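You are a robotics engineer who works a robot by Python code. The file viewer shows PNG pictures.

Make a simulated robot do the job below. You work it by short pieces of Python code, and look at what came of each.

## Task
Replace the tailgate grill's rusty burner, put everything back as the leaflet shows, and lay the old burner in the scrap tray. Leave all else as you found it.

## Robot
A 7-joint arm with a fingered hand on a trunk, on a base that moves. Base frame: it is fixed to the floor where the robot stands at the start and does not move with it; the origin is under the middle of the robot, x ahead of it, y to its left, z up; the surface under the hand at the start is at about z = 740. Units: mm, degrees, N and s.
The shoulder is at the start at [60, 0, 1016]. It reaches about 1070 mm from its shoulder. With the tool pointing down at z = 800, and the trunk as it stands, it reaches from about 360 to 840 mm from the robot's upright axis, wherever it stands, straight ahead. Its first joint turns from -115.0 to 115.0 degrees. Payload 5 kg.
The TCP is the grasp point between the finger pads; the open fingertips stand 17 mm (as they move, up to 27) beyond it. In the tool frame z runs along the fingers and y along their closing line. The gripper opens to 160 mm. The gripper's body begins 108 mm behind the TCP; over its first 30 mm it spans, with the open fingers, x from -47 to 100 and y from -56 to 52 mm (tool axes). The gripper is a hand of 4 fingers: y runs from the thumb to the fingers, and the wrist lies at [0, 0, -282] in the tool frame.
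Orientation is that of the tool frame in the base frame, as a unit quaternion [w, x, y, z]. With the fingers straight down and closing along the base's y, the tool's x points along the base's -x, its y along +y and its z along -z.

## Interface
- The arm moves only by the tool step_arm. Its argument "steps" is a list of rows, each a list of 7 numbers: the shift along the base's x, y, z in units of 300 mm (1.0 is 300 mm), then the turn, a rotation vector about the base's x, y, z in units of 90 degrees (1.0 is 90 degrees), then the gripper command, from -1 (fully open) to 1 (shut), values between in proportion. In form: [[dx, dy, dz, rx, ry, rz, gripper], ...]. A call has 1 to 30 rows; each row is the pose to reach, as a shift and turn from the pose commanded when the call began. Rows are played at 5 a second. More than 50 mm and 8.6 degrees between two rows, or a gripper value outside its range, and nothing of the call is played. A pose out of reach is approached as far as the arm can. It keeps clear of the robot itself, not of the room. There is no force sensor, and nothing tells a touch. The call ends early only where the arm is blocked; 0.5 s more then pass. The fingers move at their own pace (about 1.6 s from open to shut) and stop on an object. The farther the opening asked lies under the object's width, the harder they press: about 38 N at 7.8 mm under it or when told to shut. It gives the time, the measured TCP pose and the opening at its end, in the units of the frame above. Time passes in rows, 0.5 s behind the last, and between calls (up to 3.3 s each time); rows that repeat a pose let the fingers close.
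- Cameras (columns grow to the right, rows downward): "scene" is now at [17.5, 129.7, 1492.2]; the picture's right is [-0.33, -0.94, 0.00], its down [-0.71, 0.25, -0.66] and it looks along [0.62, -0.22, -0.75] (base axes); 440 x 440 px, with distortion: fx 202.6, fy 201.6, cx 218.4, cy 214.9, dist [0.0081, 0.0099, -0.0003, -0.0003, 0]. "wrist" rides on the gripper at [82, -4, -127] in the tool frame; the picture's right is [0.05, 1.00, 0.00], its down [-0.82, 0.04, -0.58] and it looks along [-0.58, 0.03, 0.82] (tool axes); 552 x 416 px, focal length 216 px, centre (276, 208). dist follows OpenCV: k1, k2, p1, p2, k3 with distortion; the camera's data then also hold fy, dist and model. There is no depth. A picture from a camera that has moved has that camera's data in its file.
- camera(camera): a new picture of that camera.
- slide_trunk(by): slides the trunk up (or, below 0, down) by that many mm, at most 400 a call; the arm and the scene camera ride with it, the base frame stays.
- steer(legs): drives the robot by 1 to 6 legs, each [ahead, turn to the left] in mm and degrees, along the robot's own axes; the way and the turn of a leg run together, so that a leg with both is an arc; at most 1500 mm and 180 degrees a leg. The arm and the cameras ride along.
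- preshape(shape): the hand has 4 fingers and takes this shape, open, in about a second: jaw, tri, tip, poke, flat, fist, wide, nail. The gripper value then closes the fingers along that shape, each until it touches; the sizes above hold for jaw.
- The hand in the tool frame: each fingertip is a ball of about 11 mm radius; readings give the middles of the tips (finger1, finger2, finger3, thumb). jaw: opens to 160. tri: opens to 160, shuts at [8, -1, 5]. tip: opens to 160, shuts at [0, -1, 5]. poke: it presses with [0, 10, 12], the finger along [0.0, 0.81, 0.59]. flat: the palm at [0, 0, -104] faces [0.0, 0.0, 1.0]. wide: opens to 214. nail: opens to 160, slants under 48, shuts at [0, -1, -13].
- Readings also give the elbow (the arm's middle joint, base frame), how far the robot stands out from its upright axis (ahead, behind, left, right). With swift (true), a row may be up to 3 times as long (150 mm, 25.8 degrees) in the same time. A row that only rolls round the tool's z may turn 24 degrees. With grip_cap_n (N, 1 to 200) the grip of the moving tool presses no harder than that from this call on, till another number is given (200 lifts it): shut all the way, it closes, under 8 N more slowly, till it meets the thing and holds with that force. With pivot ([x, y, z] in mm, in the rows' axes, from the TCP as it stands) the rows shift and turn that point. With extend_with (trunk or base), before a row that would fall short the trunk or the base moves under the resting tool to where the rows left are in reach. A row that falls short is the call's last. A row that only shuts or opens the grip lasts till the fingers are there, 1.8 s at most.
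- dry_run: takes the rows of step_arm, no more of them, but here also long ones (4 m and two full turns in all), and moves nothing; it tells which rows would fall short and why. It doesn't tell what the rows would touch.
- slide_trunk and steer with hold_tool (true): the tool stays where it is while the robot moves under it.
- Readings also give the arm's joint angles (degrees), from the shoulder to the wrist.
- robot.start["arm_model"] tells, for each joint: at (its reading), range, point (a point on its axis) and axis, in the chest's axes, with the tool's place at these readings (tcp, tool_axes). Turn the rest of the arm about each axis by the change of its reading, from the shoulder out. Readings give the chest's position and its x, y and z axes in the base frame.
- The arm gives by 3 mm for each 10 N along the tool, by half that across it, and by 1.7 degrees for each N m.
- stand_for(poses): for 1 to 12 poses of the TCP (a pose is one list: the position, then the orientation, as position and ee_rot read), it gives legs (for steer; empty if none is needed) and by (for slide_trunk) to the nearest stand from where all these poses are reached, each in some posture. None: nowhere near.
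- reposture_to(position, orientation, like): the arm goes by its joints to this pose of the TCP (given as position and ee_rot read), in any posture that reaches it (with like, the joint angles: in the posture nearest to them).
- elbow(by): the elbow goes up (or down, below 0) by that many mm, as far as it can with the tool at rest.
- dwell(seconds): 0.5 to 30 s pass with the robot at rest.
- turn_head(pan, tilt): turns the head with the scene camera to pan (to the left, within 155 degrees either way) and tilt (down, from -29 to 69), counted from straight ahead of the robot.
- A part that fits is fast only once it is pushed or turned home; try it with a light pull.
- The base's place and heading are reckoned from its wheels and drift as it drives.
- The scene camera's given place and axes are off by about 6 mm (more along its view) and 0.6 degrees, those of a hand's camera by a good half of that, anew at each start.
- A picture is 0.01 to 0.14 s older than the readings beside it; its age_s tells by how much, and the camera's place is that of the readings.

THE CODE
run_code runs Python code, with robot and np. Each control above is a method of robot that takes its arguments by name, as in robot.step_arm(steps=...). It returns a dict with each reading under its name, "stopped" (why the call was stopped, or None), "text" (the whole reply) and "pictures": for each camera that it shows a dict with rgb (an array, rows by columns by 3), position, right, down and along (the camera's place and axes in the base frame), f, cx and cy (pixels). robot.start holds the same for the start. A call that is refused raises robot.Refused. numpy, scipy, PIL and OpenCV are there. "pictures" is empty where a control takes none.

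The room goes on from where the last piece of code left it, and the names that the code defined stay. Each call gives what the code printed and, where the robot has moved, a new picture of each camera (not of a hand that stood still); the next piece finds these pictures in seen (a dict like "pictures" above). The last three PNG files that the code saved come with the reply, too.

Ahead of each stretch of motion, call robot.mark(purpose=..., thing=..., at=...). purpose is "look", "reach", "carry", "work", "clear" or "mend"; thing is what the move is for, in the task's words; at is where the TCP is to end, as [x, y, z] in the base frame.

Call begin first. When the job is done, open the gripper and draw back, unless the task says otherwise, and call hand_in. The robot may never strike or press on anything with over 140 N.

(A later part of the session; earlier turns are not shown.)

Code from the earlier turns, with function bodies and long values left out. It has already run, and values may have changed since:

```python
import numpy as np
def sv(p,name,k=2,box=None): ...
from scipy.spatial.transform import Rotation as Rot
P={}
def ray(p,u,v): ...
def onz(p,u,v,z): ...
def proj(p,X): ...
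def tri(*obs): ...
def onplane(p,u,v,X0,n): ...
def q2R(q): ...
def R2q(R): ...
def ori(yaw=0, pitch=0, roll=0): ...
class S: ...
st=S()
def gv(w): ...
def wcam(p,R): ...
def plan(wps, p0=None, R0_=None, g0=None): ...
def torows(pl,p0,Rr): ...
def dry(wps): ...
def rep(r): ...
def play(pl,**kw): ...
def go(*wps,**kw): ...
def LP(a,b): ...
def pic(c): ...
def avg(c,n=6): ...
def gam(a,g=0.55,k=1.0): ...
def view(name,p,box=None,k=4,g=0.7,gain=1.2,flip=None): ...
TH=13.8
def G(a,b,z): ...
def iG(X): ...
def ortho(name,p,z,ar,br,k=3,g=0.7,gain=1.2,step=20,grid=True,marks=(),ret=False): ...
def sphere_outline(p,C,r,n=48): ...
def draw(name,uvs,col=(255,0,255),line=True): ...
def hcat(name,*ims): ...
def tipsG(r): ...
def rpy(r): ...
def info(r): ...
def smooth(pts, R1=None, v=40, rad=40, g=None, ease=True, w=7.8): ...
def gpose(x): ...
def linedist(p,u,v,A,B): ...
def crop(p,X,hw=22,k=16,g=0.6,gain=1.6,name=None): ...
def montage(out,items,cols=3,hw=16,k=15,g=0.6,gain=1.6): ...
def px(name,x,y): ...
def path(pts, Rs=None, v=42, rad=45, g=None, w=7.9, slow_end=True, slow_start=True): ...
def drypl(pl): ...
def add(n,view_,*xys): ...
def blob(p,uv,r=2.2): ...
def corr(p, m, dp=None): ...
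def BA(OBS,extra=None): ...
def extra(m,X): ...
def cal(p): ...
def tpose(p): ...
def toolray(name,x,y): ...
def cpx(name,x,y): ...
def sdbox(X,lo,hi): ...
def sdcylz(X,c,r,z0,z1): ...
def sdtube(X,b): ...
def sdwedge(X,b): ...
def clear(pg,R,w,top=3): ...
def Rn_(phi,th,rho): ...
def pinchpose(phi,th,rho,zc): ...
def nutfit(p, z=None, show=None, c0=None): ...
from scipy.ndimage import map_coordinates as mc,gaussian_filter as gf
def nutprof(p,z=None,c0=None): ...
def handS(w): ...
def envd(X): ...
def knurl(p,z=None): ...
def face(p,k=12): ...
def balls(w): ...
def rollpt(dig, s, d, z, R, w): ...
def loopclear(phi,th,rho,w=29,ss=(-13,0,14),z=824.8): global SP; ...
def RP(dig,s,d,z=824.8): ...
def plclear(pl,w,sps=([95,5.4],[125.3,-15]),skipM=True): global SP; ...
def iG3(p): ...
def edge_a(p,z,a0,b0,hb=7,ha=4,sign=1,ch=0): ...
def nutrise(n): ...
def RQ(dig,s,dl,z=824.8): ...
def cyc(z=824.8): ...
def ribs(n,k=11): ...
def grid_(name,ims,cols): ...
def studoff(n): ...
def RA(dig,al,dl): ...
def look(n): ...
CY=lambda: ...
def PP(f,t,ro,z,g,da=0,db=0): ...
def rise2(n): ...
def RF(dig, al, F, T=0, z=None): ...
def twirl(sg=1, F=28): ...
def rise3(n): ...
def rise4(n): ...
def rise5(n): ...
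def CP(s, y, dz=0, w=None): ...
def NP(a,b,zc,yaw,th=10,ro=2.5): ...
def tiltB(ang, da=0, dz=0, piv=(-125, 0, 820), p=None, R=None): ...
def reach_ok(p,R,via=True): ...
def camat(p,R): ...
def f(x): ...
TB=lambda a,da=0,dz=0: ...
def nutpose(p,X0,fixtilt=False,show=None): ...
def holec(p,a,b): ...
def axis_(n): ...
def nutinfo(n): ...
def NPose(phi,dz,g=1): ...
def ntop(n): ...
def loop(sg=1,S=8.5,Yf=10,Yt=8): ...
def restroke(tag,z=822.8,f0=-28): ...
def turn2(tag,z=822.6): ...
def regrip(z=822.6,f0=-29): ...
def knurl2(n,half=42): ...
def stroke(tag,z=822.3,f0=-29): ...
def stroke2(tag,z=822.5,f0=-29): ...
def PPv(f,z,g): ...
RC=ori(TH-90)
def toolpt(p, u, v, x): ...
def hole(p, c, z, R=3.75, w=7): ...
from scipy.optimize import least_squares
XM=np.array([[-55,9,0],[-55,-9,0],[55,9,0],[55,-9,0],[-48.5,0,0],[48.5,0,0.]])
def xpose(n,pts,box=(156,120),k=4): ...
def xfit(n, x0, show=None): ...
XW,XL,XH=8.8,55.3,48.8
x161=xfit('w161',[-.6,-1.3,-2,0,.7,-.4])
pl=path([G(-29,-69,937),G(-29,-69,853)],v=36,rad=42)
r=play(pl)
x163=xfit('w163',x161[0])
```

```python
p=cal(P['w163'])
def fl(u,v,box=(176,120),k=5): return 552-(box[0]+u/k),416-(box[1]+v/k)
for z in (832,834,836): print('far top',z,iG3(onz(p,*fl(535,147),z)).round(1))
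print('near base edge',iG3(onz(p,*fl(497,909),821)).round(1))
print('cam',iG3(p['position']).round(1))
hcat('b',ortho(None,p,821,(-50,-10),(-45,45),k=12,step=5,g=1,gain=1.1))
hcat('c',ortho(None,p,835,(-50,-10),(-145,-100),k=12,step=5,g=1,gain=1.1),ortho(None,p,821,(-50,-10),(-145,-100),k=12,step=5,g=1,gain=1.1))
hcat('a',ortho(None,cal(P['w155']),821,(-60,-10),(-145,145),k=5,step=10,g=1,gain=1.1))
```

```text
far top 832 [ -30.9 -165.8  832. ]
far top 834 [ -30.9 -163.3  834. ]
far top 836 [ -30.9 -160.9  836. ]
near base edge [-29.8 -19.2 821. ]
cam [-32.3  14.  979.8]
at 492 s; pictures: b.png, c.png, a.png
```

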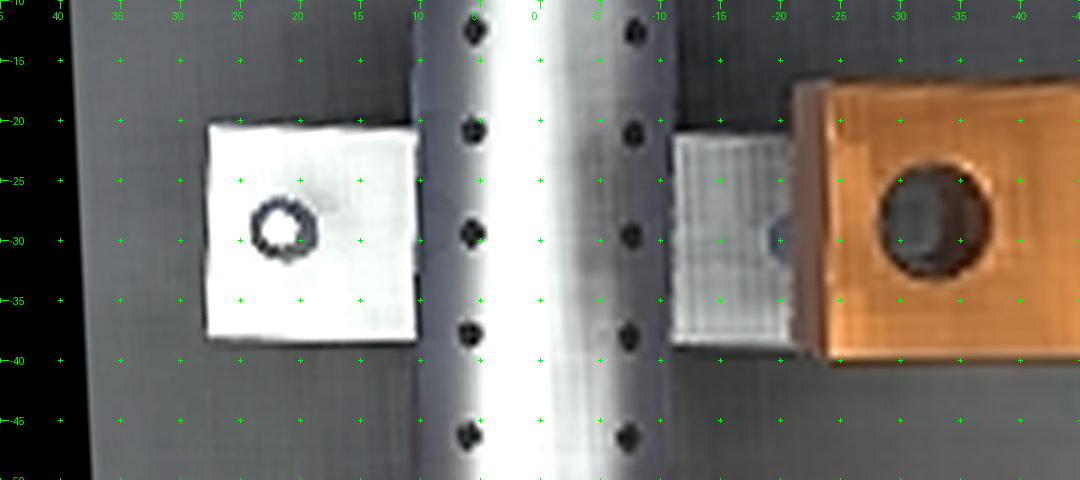

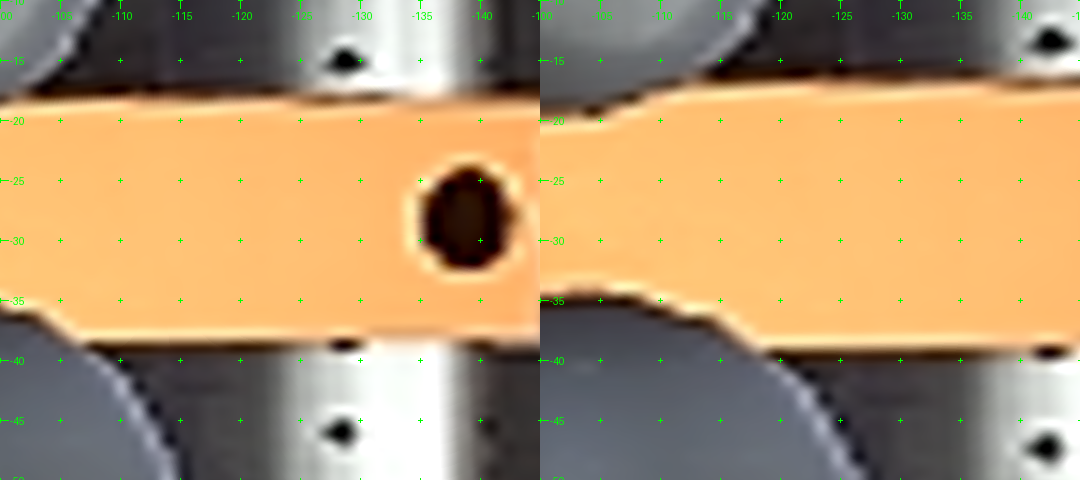

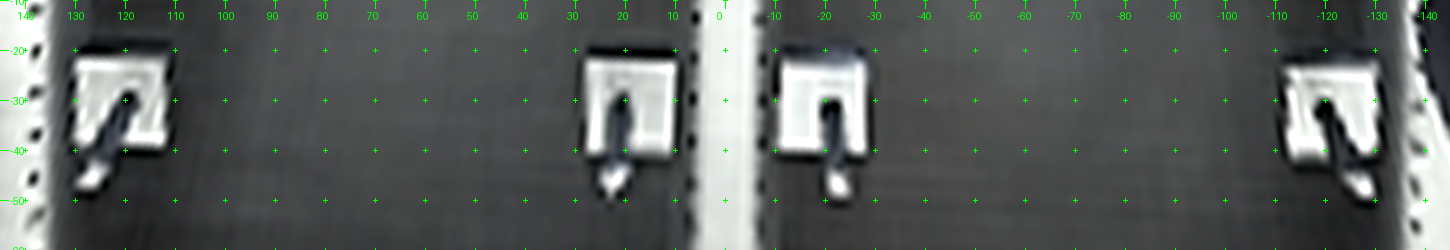

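```python
RX=ori(TH-90.75);ta,tb=-30.2,-68.4
pl=[(G(ta,tb,z),RX,1.) for z in (849,845,842,839,836)]
r=play(pl);info(r);P['w164']=avg('wrist',8);x164=xfit('w164',x163[0]);print(x164)
view('a',P['w164'],(176,120,376,340),5)
```

```text
t 493.1 pos [ 570.5 -174.2  836.7] err [0.5 0.4 0.7] rot err [0.1 0.2 0.3] w 8.5 stopped None q [33.9, 28.8, 18.8, 102.5, -27.3, 59.3, -39.2]
tcp [-29.6 -68.1 836.7] rot [  0.    0.3 -90.4] w 8.5 tips [[66.3, -39.0, 831.5], [-15.3, -68.7, 847.8], [65.0, -98.8, 831.3], [-49.0, -68.5, 851.0]]
(array([-0.4, -1. , -2.3,  0.4,  2.4, -0.1]), np.float64(0.45), [array([-28. , -21.5, 840.4]), array([ -28.7, -119. ,  836. ])])
at 493 s; pictures: scene, wrist, a.png
```

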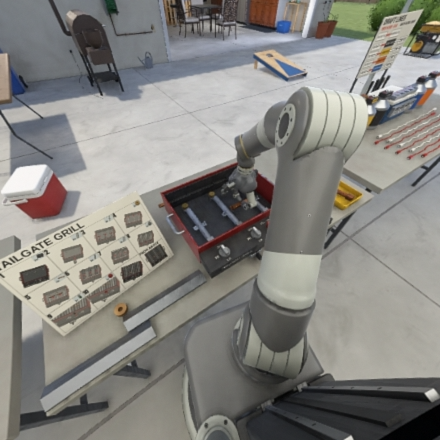

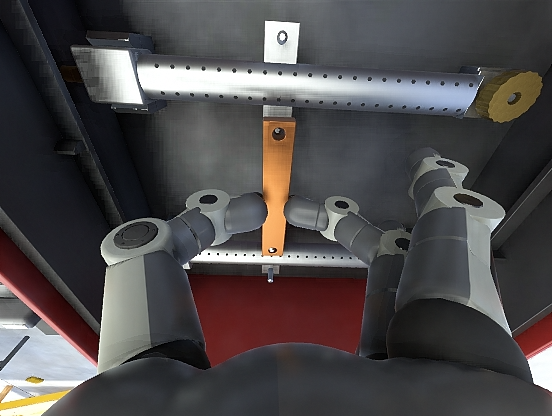

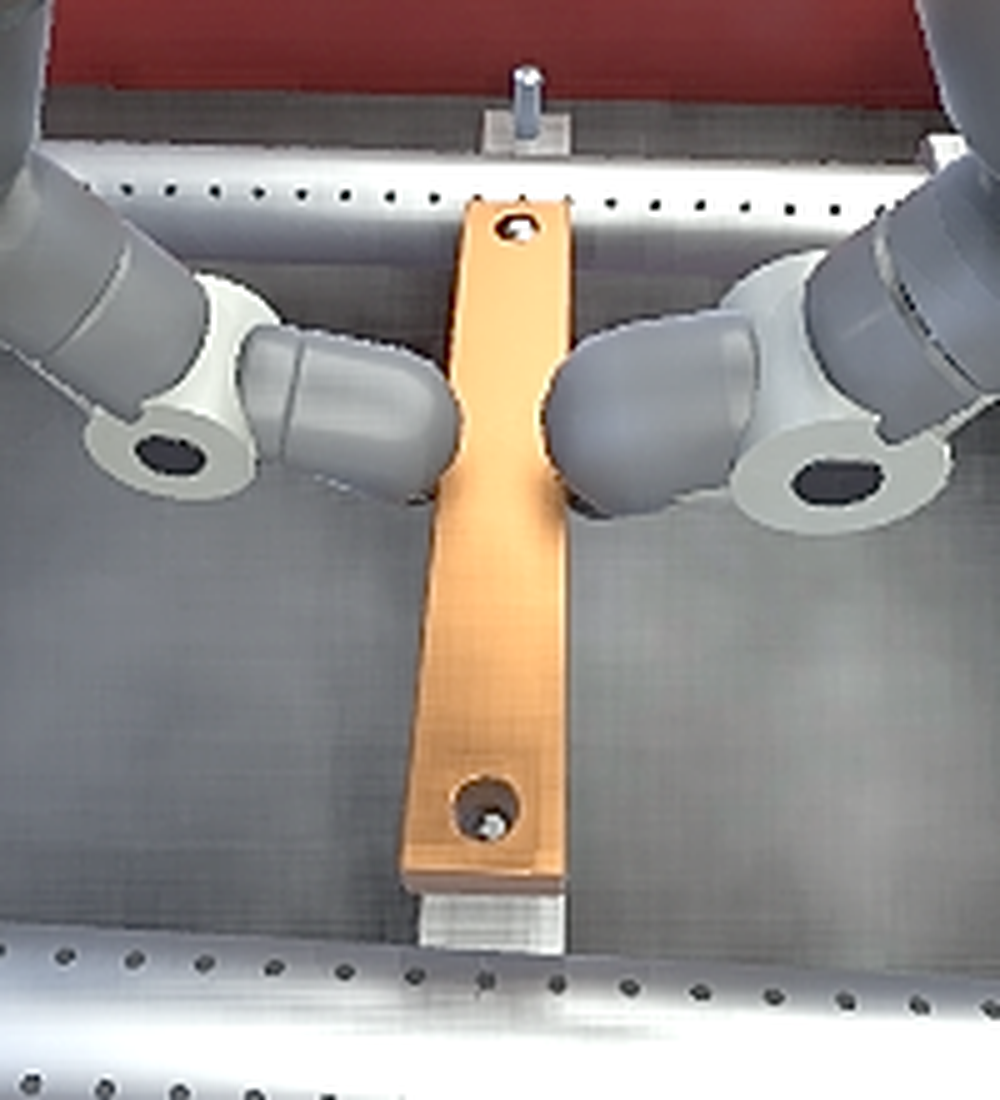

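```python
ta=-30.8
pl=[(G(ta,tb,z),RX,1.) for z in (833,830,827.5,826)]+[(G(ta,tb,826),RX,1.)]
r=play(pl);info(r);P['w165']=avg('wrist',8);print(xfit('w165',x164[0]))
view('a',P['w165'],(176,120,376,340),5)
```

```text
t 494.2 pos [ 569.7 -175.   828.2] err [ 0.3 -0.2  2.2] rot err [ 0.  -0.2  0.2] w 9.0 stopped None q [33.8, 29.2, 18.6, 103.1, -27.2, 57.8, -38.5]
tcp [-30.6 -68.7 828.2] rot [  0.1  -0.1 -90.6] w 9.0 tips [[65.4, -39.8, 823.4], [-17.5, -67.9, 840.3], [63.9, -99.6, 823.4], [-50.0, -69.0, 842.4]]
(array([ 0. , -0.9, -3.3,  2.2, -0.2, -0.1]), np.float64(0.37), [array([-30.9, -20. , 830.5]), array([ -31.4, -117.6,  830.7])])
at 494 s; pictures: scene, wrist, a.png
```

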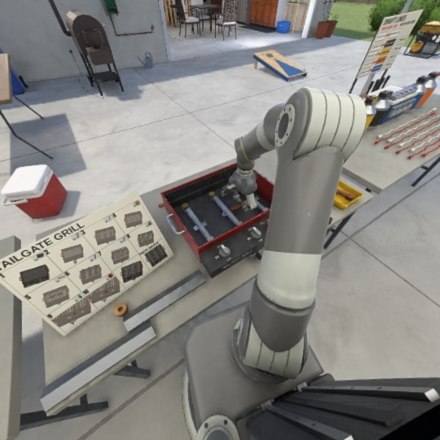

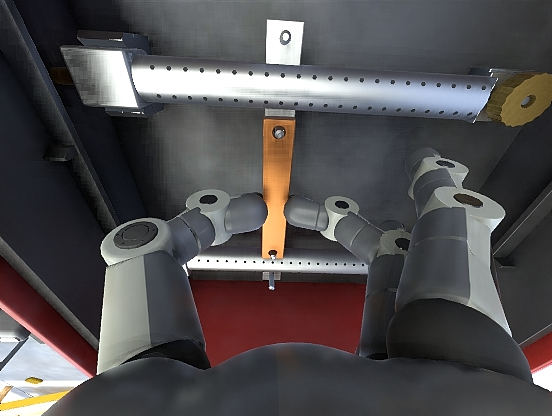

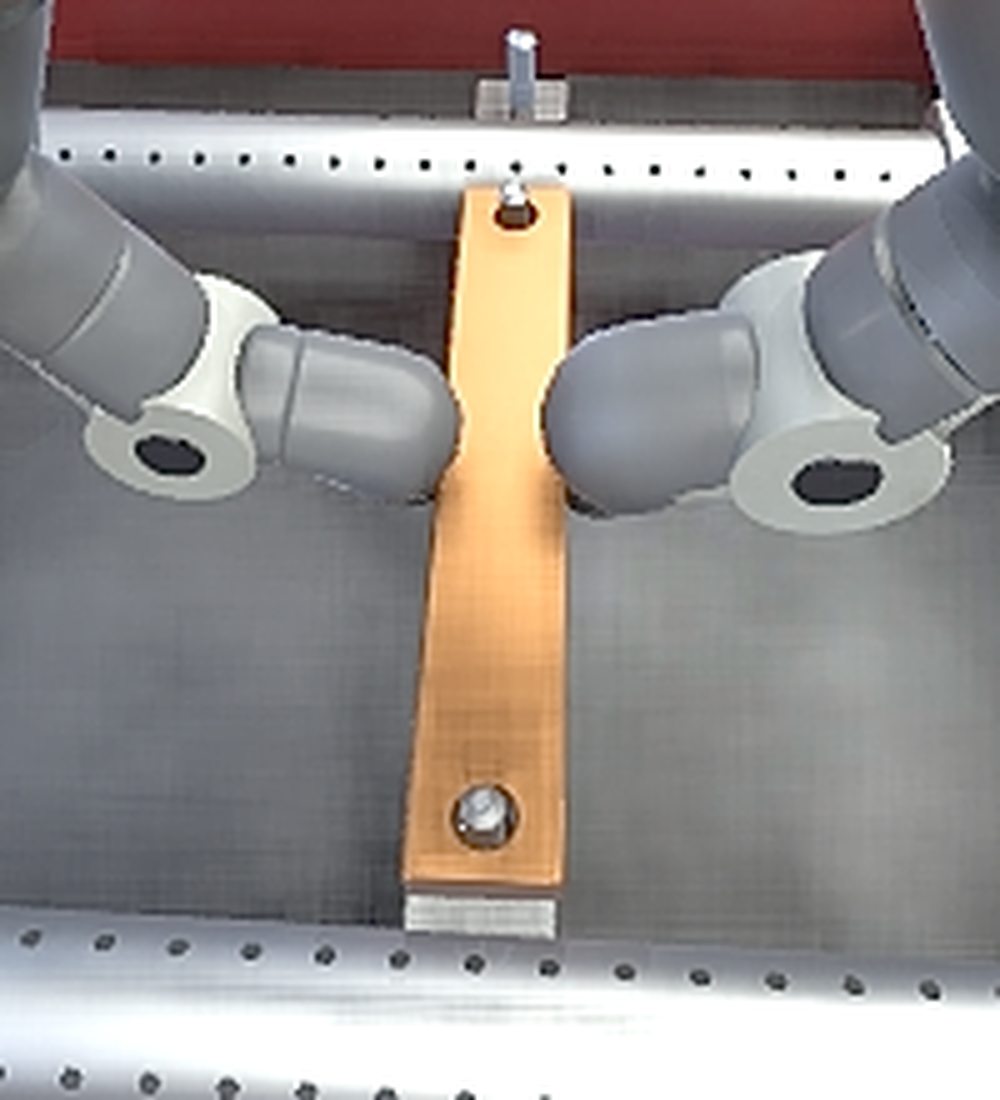

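```python
robot.mark(purpose='clear',thing='right crossover',at=G(-30,-68,900).tolist())
r=play([(st.p,RX,gv(28))]*2+[(G(-30.8,-68.4,838),RX,gv(28))]);P['w166']=avg('wrist',6);info(r)
print(xfit('w166',[0,-.9,7,0,0,0]))
robot.mark(purpose='reach',thing='left crossover',at=G(248,168,738).tolist())
pl=path([G(-25,-62,925),G(249,168,925),G(248.5,168,762)],v=46,rad=45,slow_start=False)
print(len(pl),drypl(pl))
for p,R,g in pl: print(iG3(p).round(0),end=' ')
```

```text
t 496.1 pos [ 568.6 -176.1  838.5] err [-0.8 -1.3  0.5] rot err [ 0.1 -0.1  0.2] w 28.5 stopped None q [34.0, 28.3, 18.7, 102.7, -27.1, 59.4, -39.4]
tcp [-31.9 -69.5 838.5] rot [  0.1  -0.  -90.6] w 28.5 tips [[92.6, -40.4, 853.5], [-7.5, -69.4, 850.3], [88.9, -100.4, 850.6], [-59.1, -68.8, 853.0]]
(array([-0.2, -1.1,  8.6,  1.1, -1.3, -0.3]), np.float64(0.46), [array([-31.9, -19.6, 828.3]), array([ -32.1, -117.2,  830.1])])
15 every row is in reach
[-28. -65. 882.] [-13. -52. 919.] [ 20. -24. 925.] [ 54.   4. 925.] [ 87.  32. 925.] [121.  60. 925.] [154.  89. 925.] [188. 117. 925.] [221. 145. 924.] [247. 166. 900.] [249. 168. 856.] [249. 168. 812.] [249. 168. 784.] [249. 168. 769.] [249. 168. 762.]
at 496 s; pictures: scene, wrist
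```

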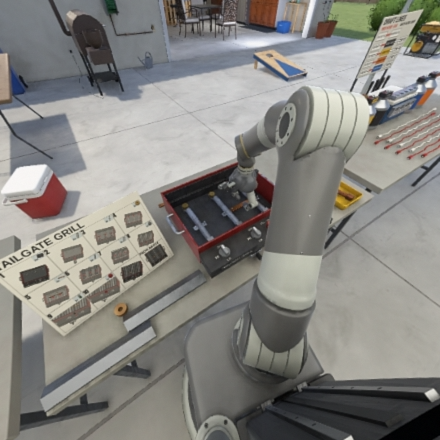

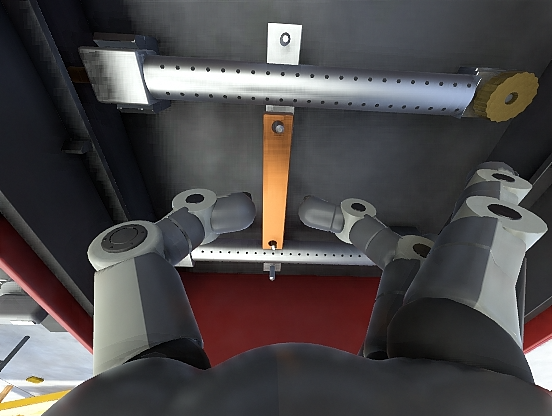

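```python
r=play(pl);info(r);P['w167']=avg('wrist',6)
x167=xfit('w167',[0,-.5,14,0,0,0]);print(x167)
view('a',P['w167'],(176,120,376,340),4)
```

```text
t 499.6 pos [783.2 121.3 762.7] err [-1.1 -0.1  0.7] rot err [-0.1  0.2  0.1] w 27.5 stopped None q [-1.3, 62.7, 19.0, 52.3, -41.1, 80.0, -18.4]
tcp [247.4 168.1 762.7] rot [ -0.2   0.2 -90.6] w 27.5 tips [[372.0, 197.1, 776.9], [271.9, 168.3, 774.4], [371.1, 136.6, 776.8], [221.8, 168.7, 776.4]]
(array([ 0.6, -0.7, 17. ,  2.4, -1.8,  0.5]), np.float64(0.25), [array([249. , 218.1, 743.5]), array([247.1, 120.6, 746.7])])
at 500 s; pictures: scene, wrist, a.png
```

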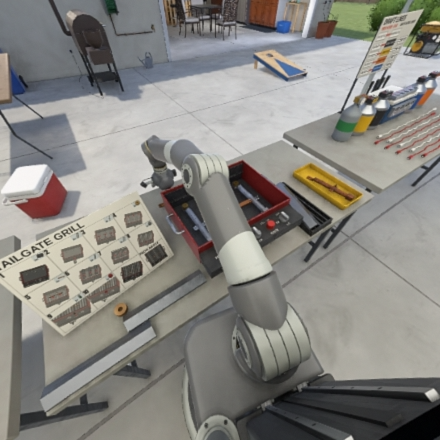

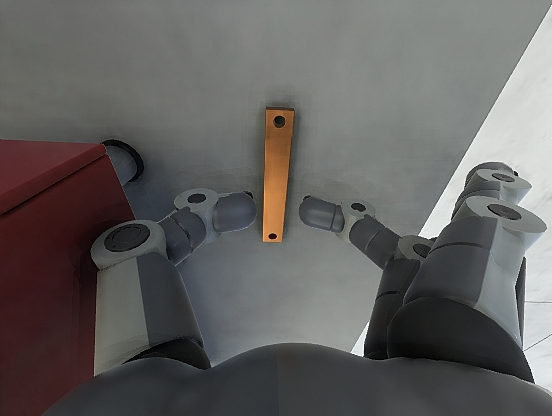

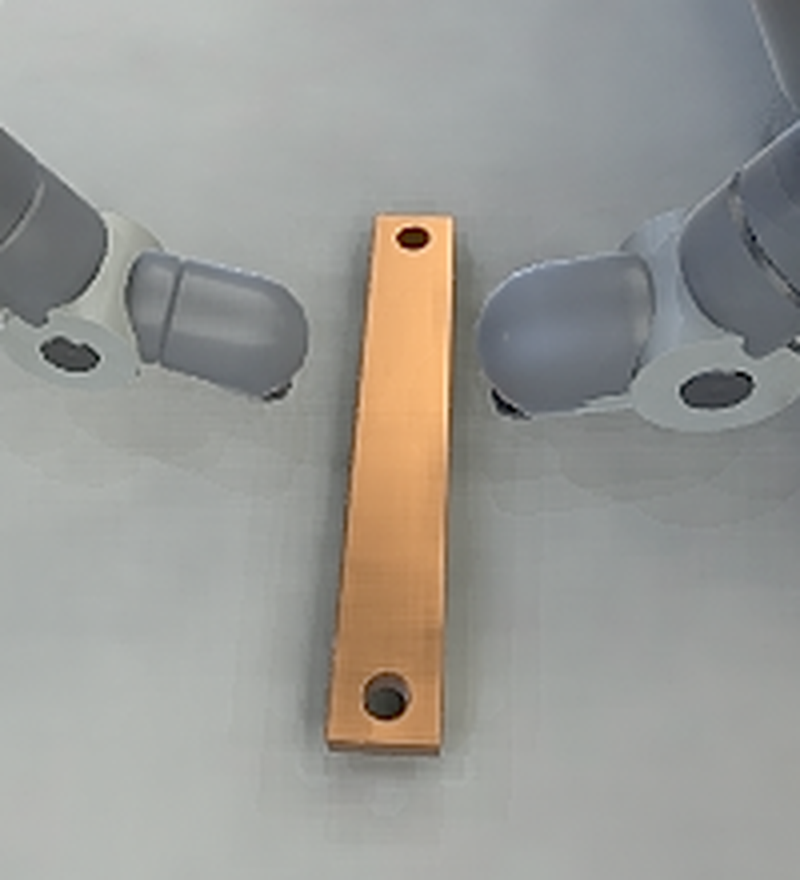

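```python
tg=G(249,168.6,737.3)
pl=[(G(249,168.6,z),RX,gv(28)) for z in (750,742,738.5,737.3)]+[(tg,RX,gv(28))]+[(tg,RX,1.)]*4
r=play(pl,grip_cap_n=15);info(r)
robot.mark(purpose='carry',thing='left crossover',at=G(-29,71,827).tolist())
r=play([(tg+[0,0,dz],RX,1.) for dz in (3,9,17,26,36)]);info(r);P['w168']=avg('wrist',6)
x168=xfit('w168',[0,-1.2,-2,0,0,0]);print(x168)
view('a',P['w168'],(176,120,376,340),4)
```

```text
t 501.9 pos [787.4 122.9 739.2] err [2.8 0.8 1.9] rot err [-0.  -0.4  0.2] w 13.6 stopped None q [-1.3, 64.4, 18.9, 52.5, -40.6, 76.8, -17.0]
tcp [251.9 168.7 739.2] rot [  0.2  -0.4 -90.6] w 13.6 tips [[370.5, 198.5, 748.7], [266.2, 168.7, 753.1], [369.4, 136.9, 748.6], [230.5, 168.7, 753.6]]
t 503.4 pos [786.2 123.  772.3] err [ 1.6  0.9 -1. ] rot err [0.  0.  0.2] w 11.4 stopped None q [-1.6, 62.2, 18.5, 51.6, -40.9, 81.0, -19.1]
tcp [250.8 169.1 772.3] rot [  0.    0.  -90.6] w 11.4 tips [[345.5, 197.5, 767.9], [264.7, 168.8, 784.1], [345.8, 138.2, 768.9], [230.9, 168.9, 785.9]]
(array([ 0.3, -0.8, -3.5, -1.9,  3.3,  0.1]), np.float64(0.9), [array([251.6, 218.3, 777.5]), array([250.6, 120.9, 771.9])])
at 503 s; pictures: scene, wrist, a.png
```

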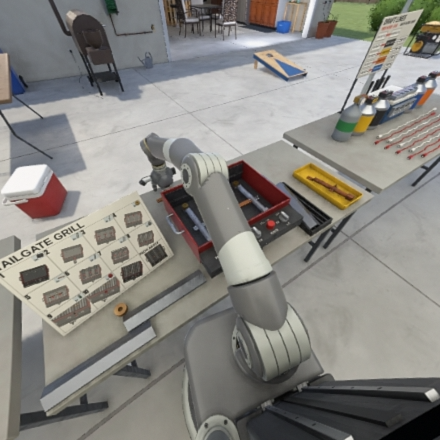

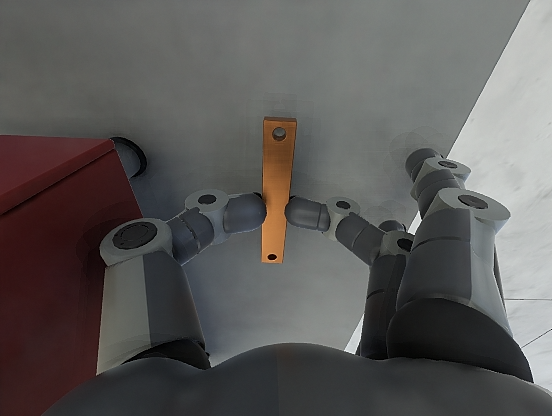

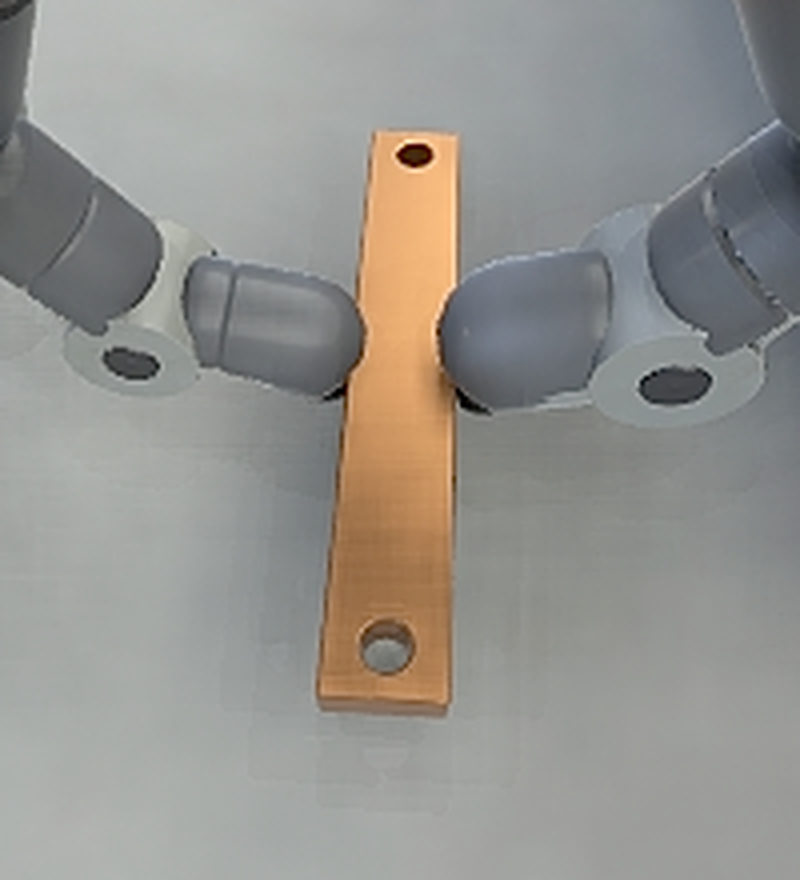

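```python
x168=xfit('w168',[0,-1,-7,0,-1.5,0]);print(x168)
pl=path([G(250,168,937),G(-28.4,70.2,937),G(-28.4,70.2,850)],Rs=[RX,RC,RC],v=38,rad=40)
print(len(pl),drypl(pl))
for p,R,g in pl: print(iG3(p).round(0),end=' ')
r=play(pl);info(r);P['w169']=avg('wrist',8);x169=xfit('w169',x168[0]);print(x169)
view('a',P['w169'],(176,120,376,340),5)
p=cal(P['w169'])
hcat('b',ortho(None,p,821,(-50,-10),(95,185),k=12,step=5,g=1,gain=1.1))
```

```text
(array([-0.7, -0.9, -5.6,  2.5, -2.4,  0.4]), np.float64(0.37), [array([251.8, 217.4, 774.7]), array([250.2, 119.9, 778.9])])
17 every row is in reach
[249. 169. 786.] [249. 168. 811.] [249. 168. 848.] [250. 168. 884.] [245. 167. 920.] [217. 156. 937.] [183. 144. 937.] [149. 132. 937.] [114. 120. 937.] [ 80. 108. 937.] [ 46.  96. 937.] [ 12.  84. 937.] [-20.  73. 926.] [-28.  70. 892.] [-28.  70. 868.] [-28.  70. 855.] [-28.  70. 850.] t 507.0 pos [538.5 -40.7 849.3] err [-0.2 -1.1 -0.7] rot err [-0.   0.2  0. ] w 9.8 stopped None q [21.9, 20.1, 19.8, 113.6, -23.7, 55.7, -25.8]
tcp [-28.8  69.2 849.3] rot [ -0.1   0.1 -90. ] w 9.8 tips [[65.6, 98.6, 844.6], [-14.9, 68.8, 860.9], [66.5, 39.3, 845.6], [-48.7, 68.8, 863.0]]
(array([  0.4,  -2. ,  -5.2, -16.3,  -0.5,  -0.1]), np.float64(0.32), [array([-31. , 119.2, 853.5]), array([-30.9,  21.6, 854. ])])
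at 507 s; pictures: scene, wrist, a.png, b.png
```

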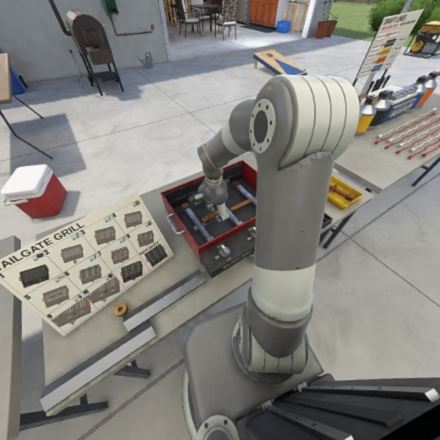

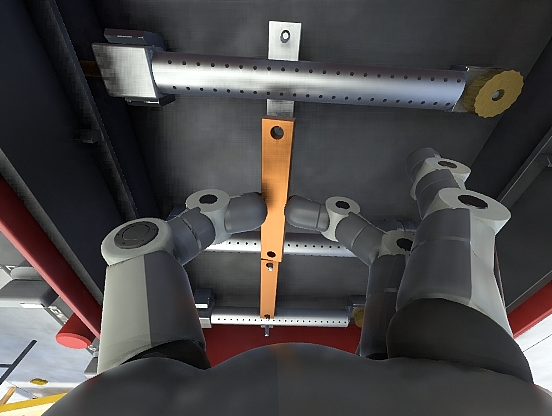

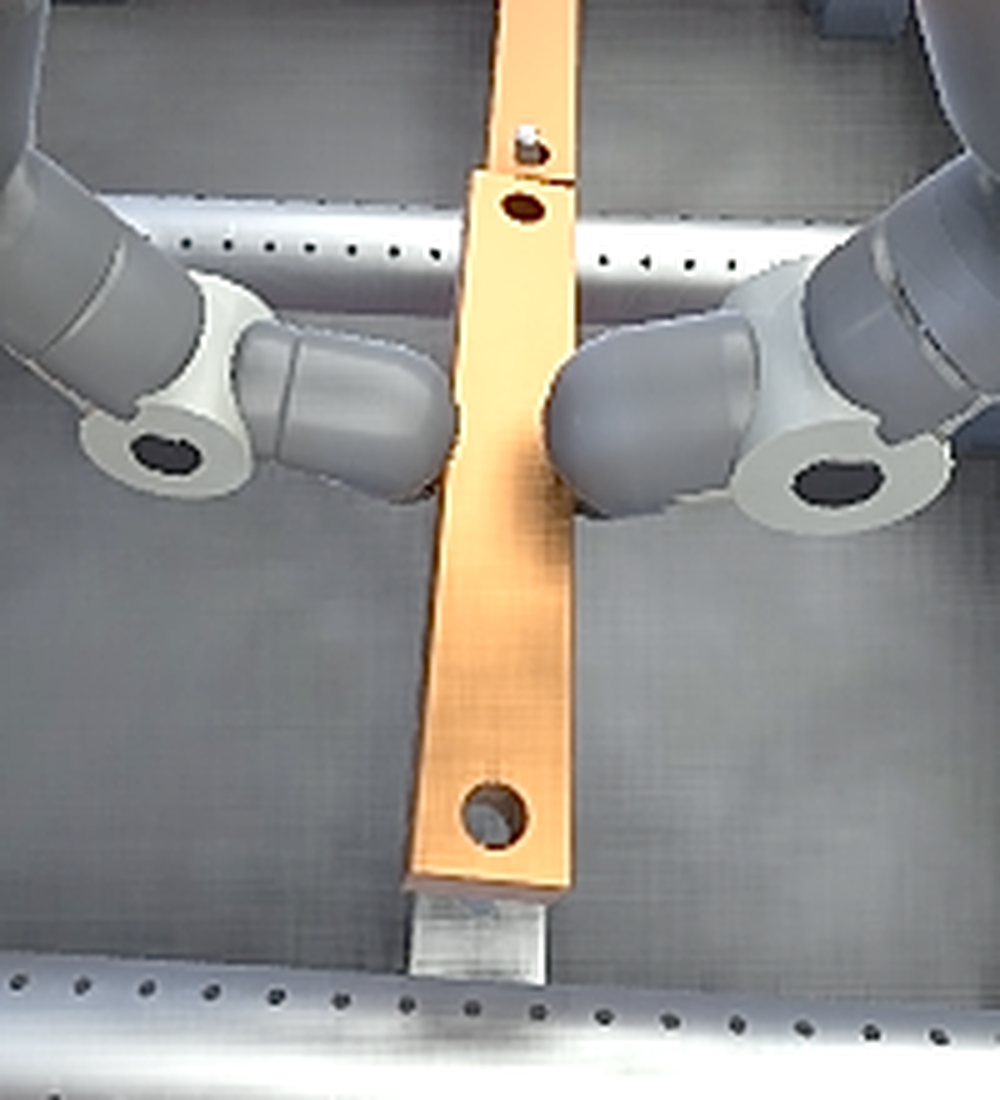

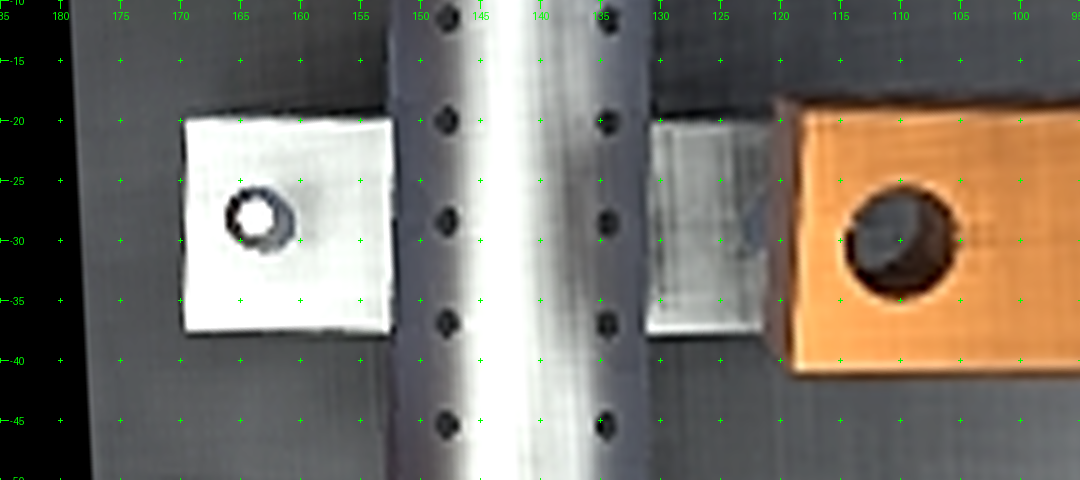

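```python
for z in (833,834,835): print(z,iG3(onz(p,*fl(527,135),z)).round(1))
p3=cal(P['w163']);print('ref outer pin',iG3(onz(p3,*fl(535,147),835)).round(1))
print(xpose('w169',[(472,172),(575,186),(412,873),(573,888),(524,207),(495,815)],(176,120),5))
print(xpose('w163',[(469,196),(573,199),(410,868),(572,875),(517,225),(492,807)],(176,120),5))
```

```text
833 [-30.3 -22.6 833. ]
834 [-30.3 -21.3 834. ]
835 [-30.4 -20.1 835. ]
ref outer pin [ -30.9 -162.1  835. ]
(array([ 0.5, -2. , -4.7, -9.2, -1.7, -0.2]), np.float64(0.62))
(array([-0.5, -1.5, -2.1, -0.1,  0.7, -0.3]), np.float64(0.67))
at 507 s; pictures: none, as the robot has not moved
```

```python
RL=ori(TH-90.55,0,-5);ta,tb=-27.5,71.0
pl=[(G(ta,tb,847),ori(TH-90.55,0,-3),1.)]+[(G(ta,tb,z),RL,1.) for z in (844,841,838,835.5,833.5)]
r=play(pl);info(r);P['w170']=avg('wrist',8);x170=xfit('w170',x169[0]);print(x170)
view('a',P['w170'],(176,120,376,340),5)
```

```text
t 508.5 pos [539.6 -39.3 840.3] err [ 0.2 -0.7  6.8] rot err [-0.1 -0.2  0.2] w 11.3 stopped None q [20.6, 24.3, 20.2, 109.4, -28.8, 62.1, -24.2]
tcp [-27.4  70.3 840.3] rot [ -3.9   3.7 -90.3] w 11.3 tips [[66.4, 99.1, 827.9], [-12.6, 70.0, 851.6], [67.1, 39.8, 829.0], [-46.1, 70.0, 855.5]]
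(array([  0.8,  -2.4,  -6.7, -19.2,  -0.5,  -0.4]), np.float64(0.37), [array([-28.6, 119.4, 845.7]), array([-28.6,  21.8, 846.9])])
at 509 s; pictures: scene, wrist, a.png
```

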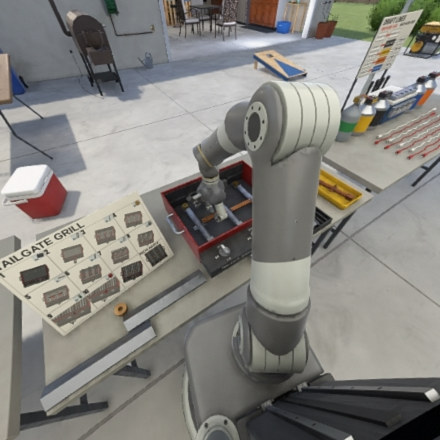

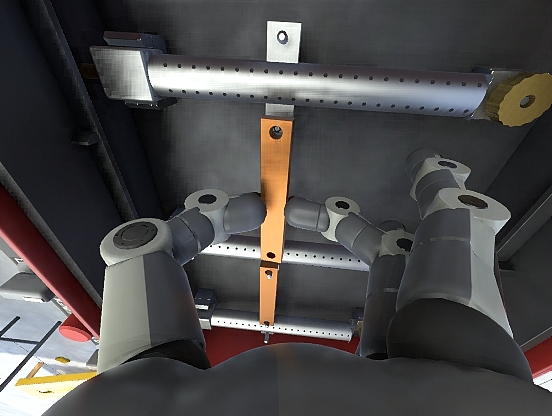

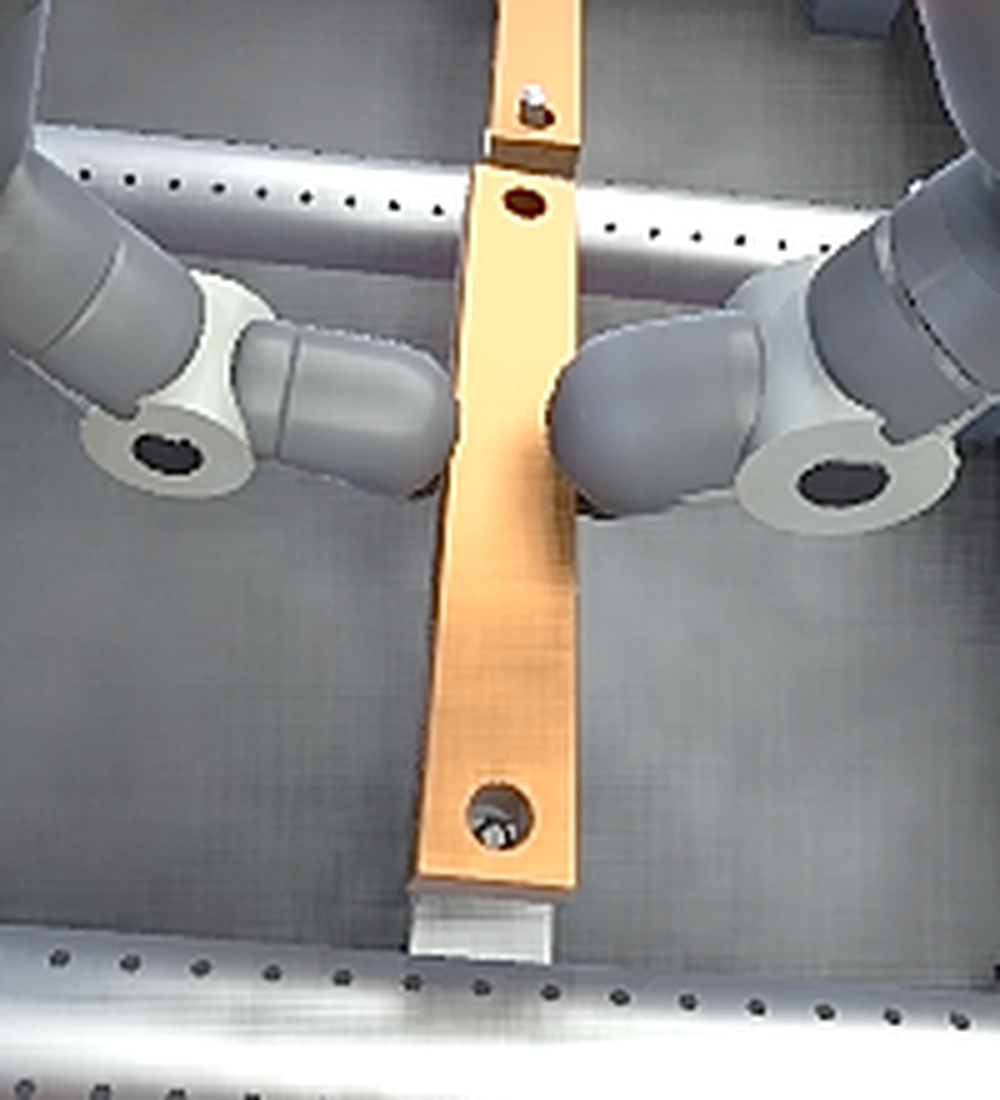

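```python
P['w171']=avg('wrist',16)
view('a',P['w171'],(252,264,300,312),20,g=0.9,gain=1.1)
view('b',P['w171'],(256,130,304,178),20,g=0.9,gain=1.1)
p=cal(P['w171']);print(iG3(p['position']).round(1))
print(xpose('w171',[(474,166),(577,181),(416,876),(578,888),(525,202),(500,816)],(176,120),5))
hcat('c',ortho(None,p,821,(-50,-10),(95,185),k=12,step=5,g=1,gain=1.1))
```

```text
[-20.2 154.9 966. ]
(array([ 0.8, -2.4, -5.6, -9.3, -2.3, -0.4]), np.float64(0.63))
at 509 s; pictures: a.png, b.png, c.png
```

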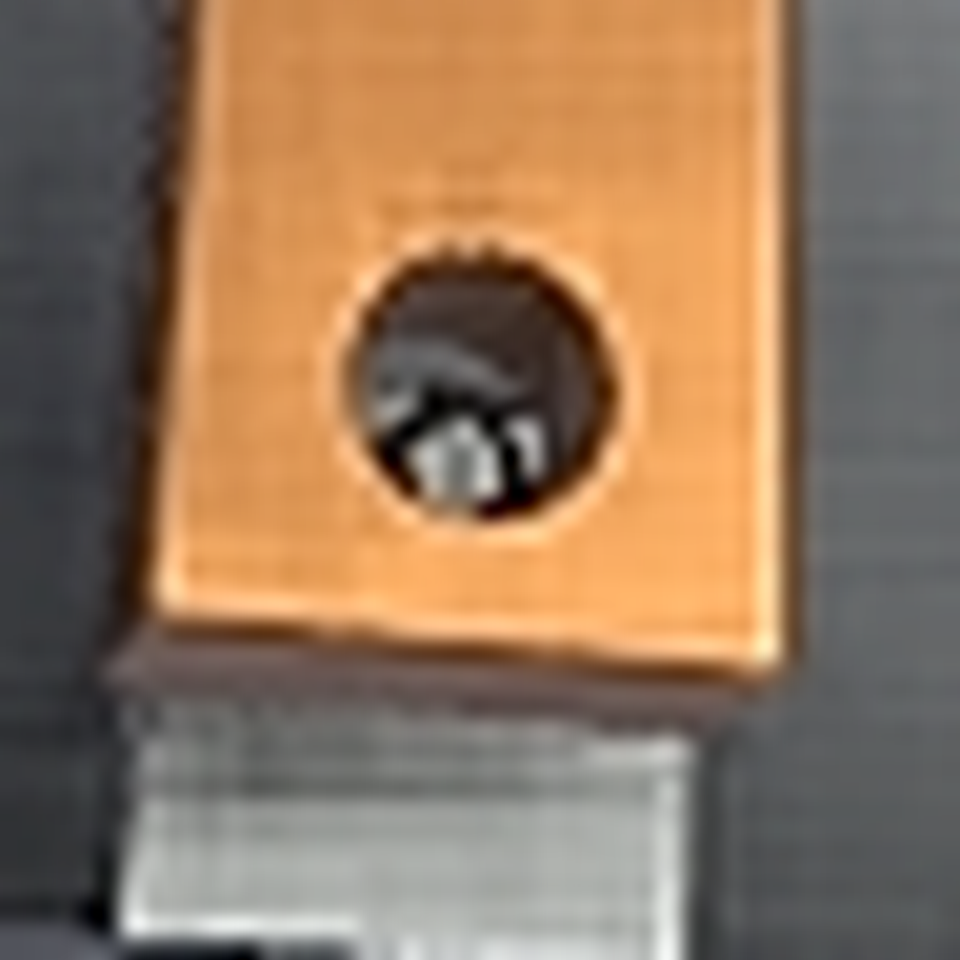

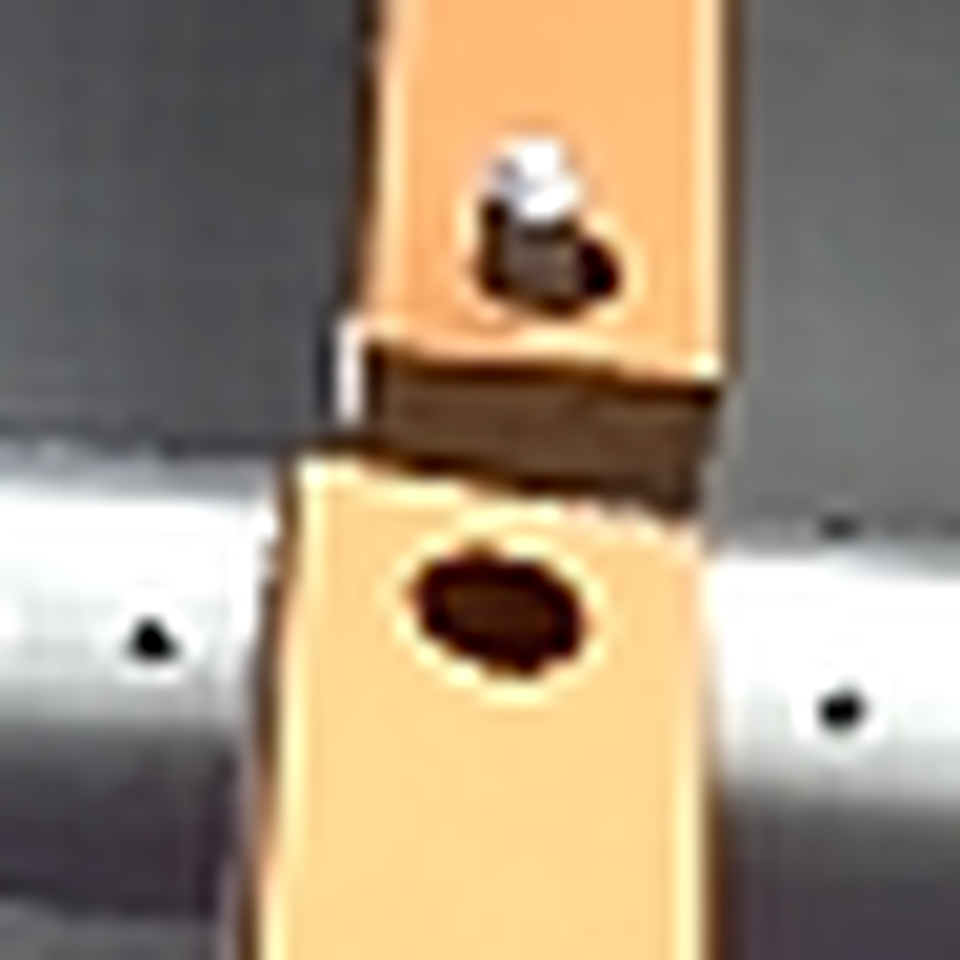

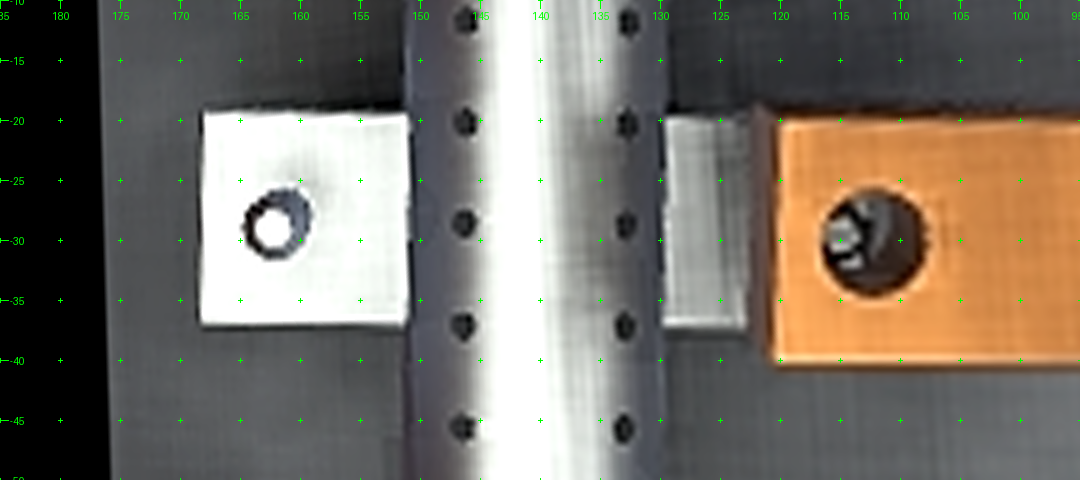

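```python
RL=ori(TH-90.7,0,-6);ta,tb=-29.0,71.2
pl=[(G(-27.5,71,839.5),RL,1.),(G(ta,tb,840),RL,1.),(G(ta,tb,839),RL,1.),(G(ta,tb,837.5),RL,1.),(G(ta,tb,835.5),RL,1.)]
r=play(pl);info(r);P['w172']=avg('wrist',12);print(xfit('w172',x170[0]))
view('a',P['w172'],(176,120,376,340),5)
view('b',P['w172'],(252,264,300,312),20,g=0.9,gain=1.1)
```

```text
t 509.9 pos [537.4 -38.6 835.7] err [-0.5  0.2  0.2] rot err [ 0.   0.  -0.2] w 8.6 stopped None q [20.2, 24.9, 19.9, 108.9, -29.3, 63.3, -24.1]
tcp [-29.4  71.5 835.7] rot [ -4.7   4.8 -90.8] w 8.6 tips [[64.5, 99.5, 821.4], [-14.5, 72.2, 845.8], [64.6, 40.2, 822.3], [-47.8, 71.3, 851.3]]
(array([-0.1, -2.2, -3.8, -1.7, -1.5, -0.1]), np.float64(0.55), [array([-29.8, 119.2, 838.3]), array([-30.7,  21.7, 840.6])])
at 510 s; pictures: scene, wrist, a.png, b.png
```

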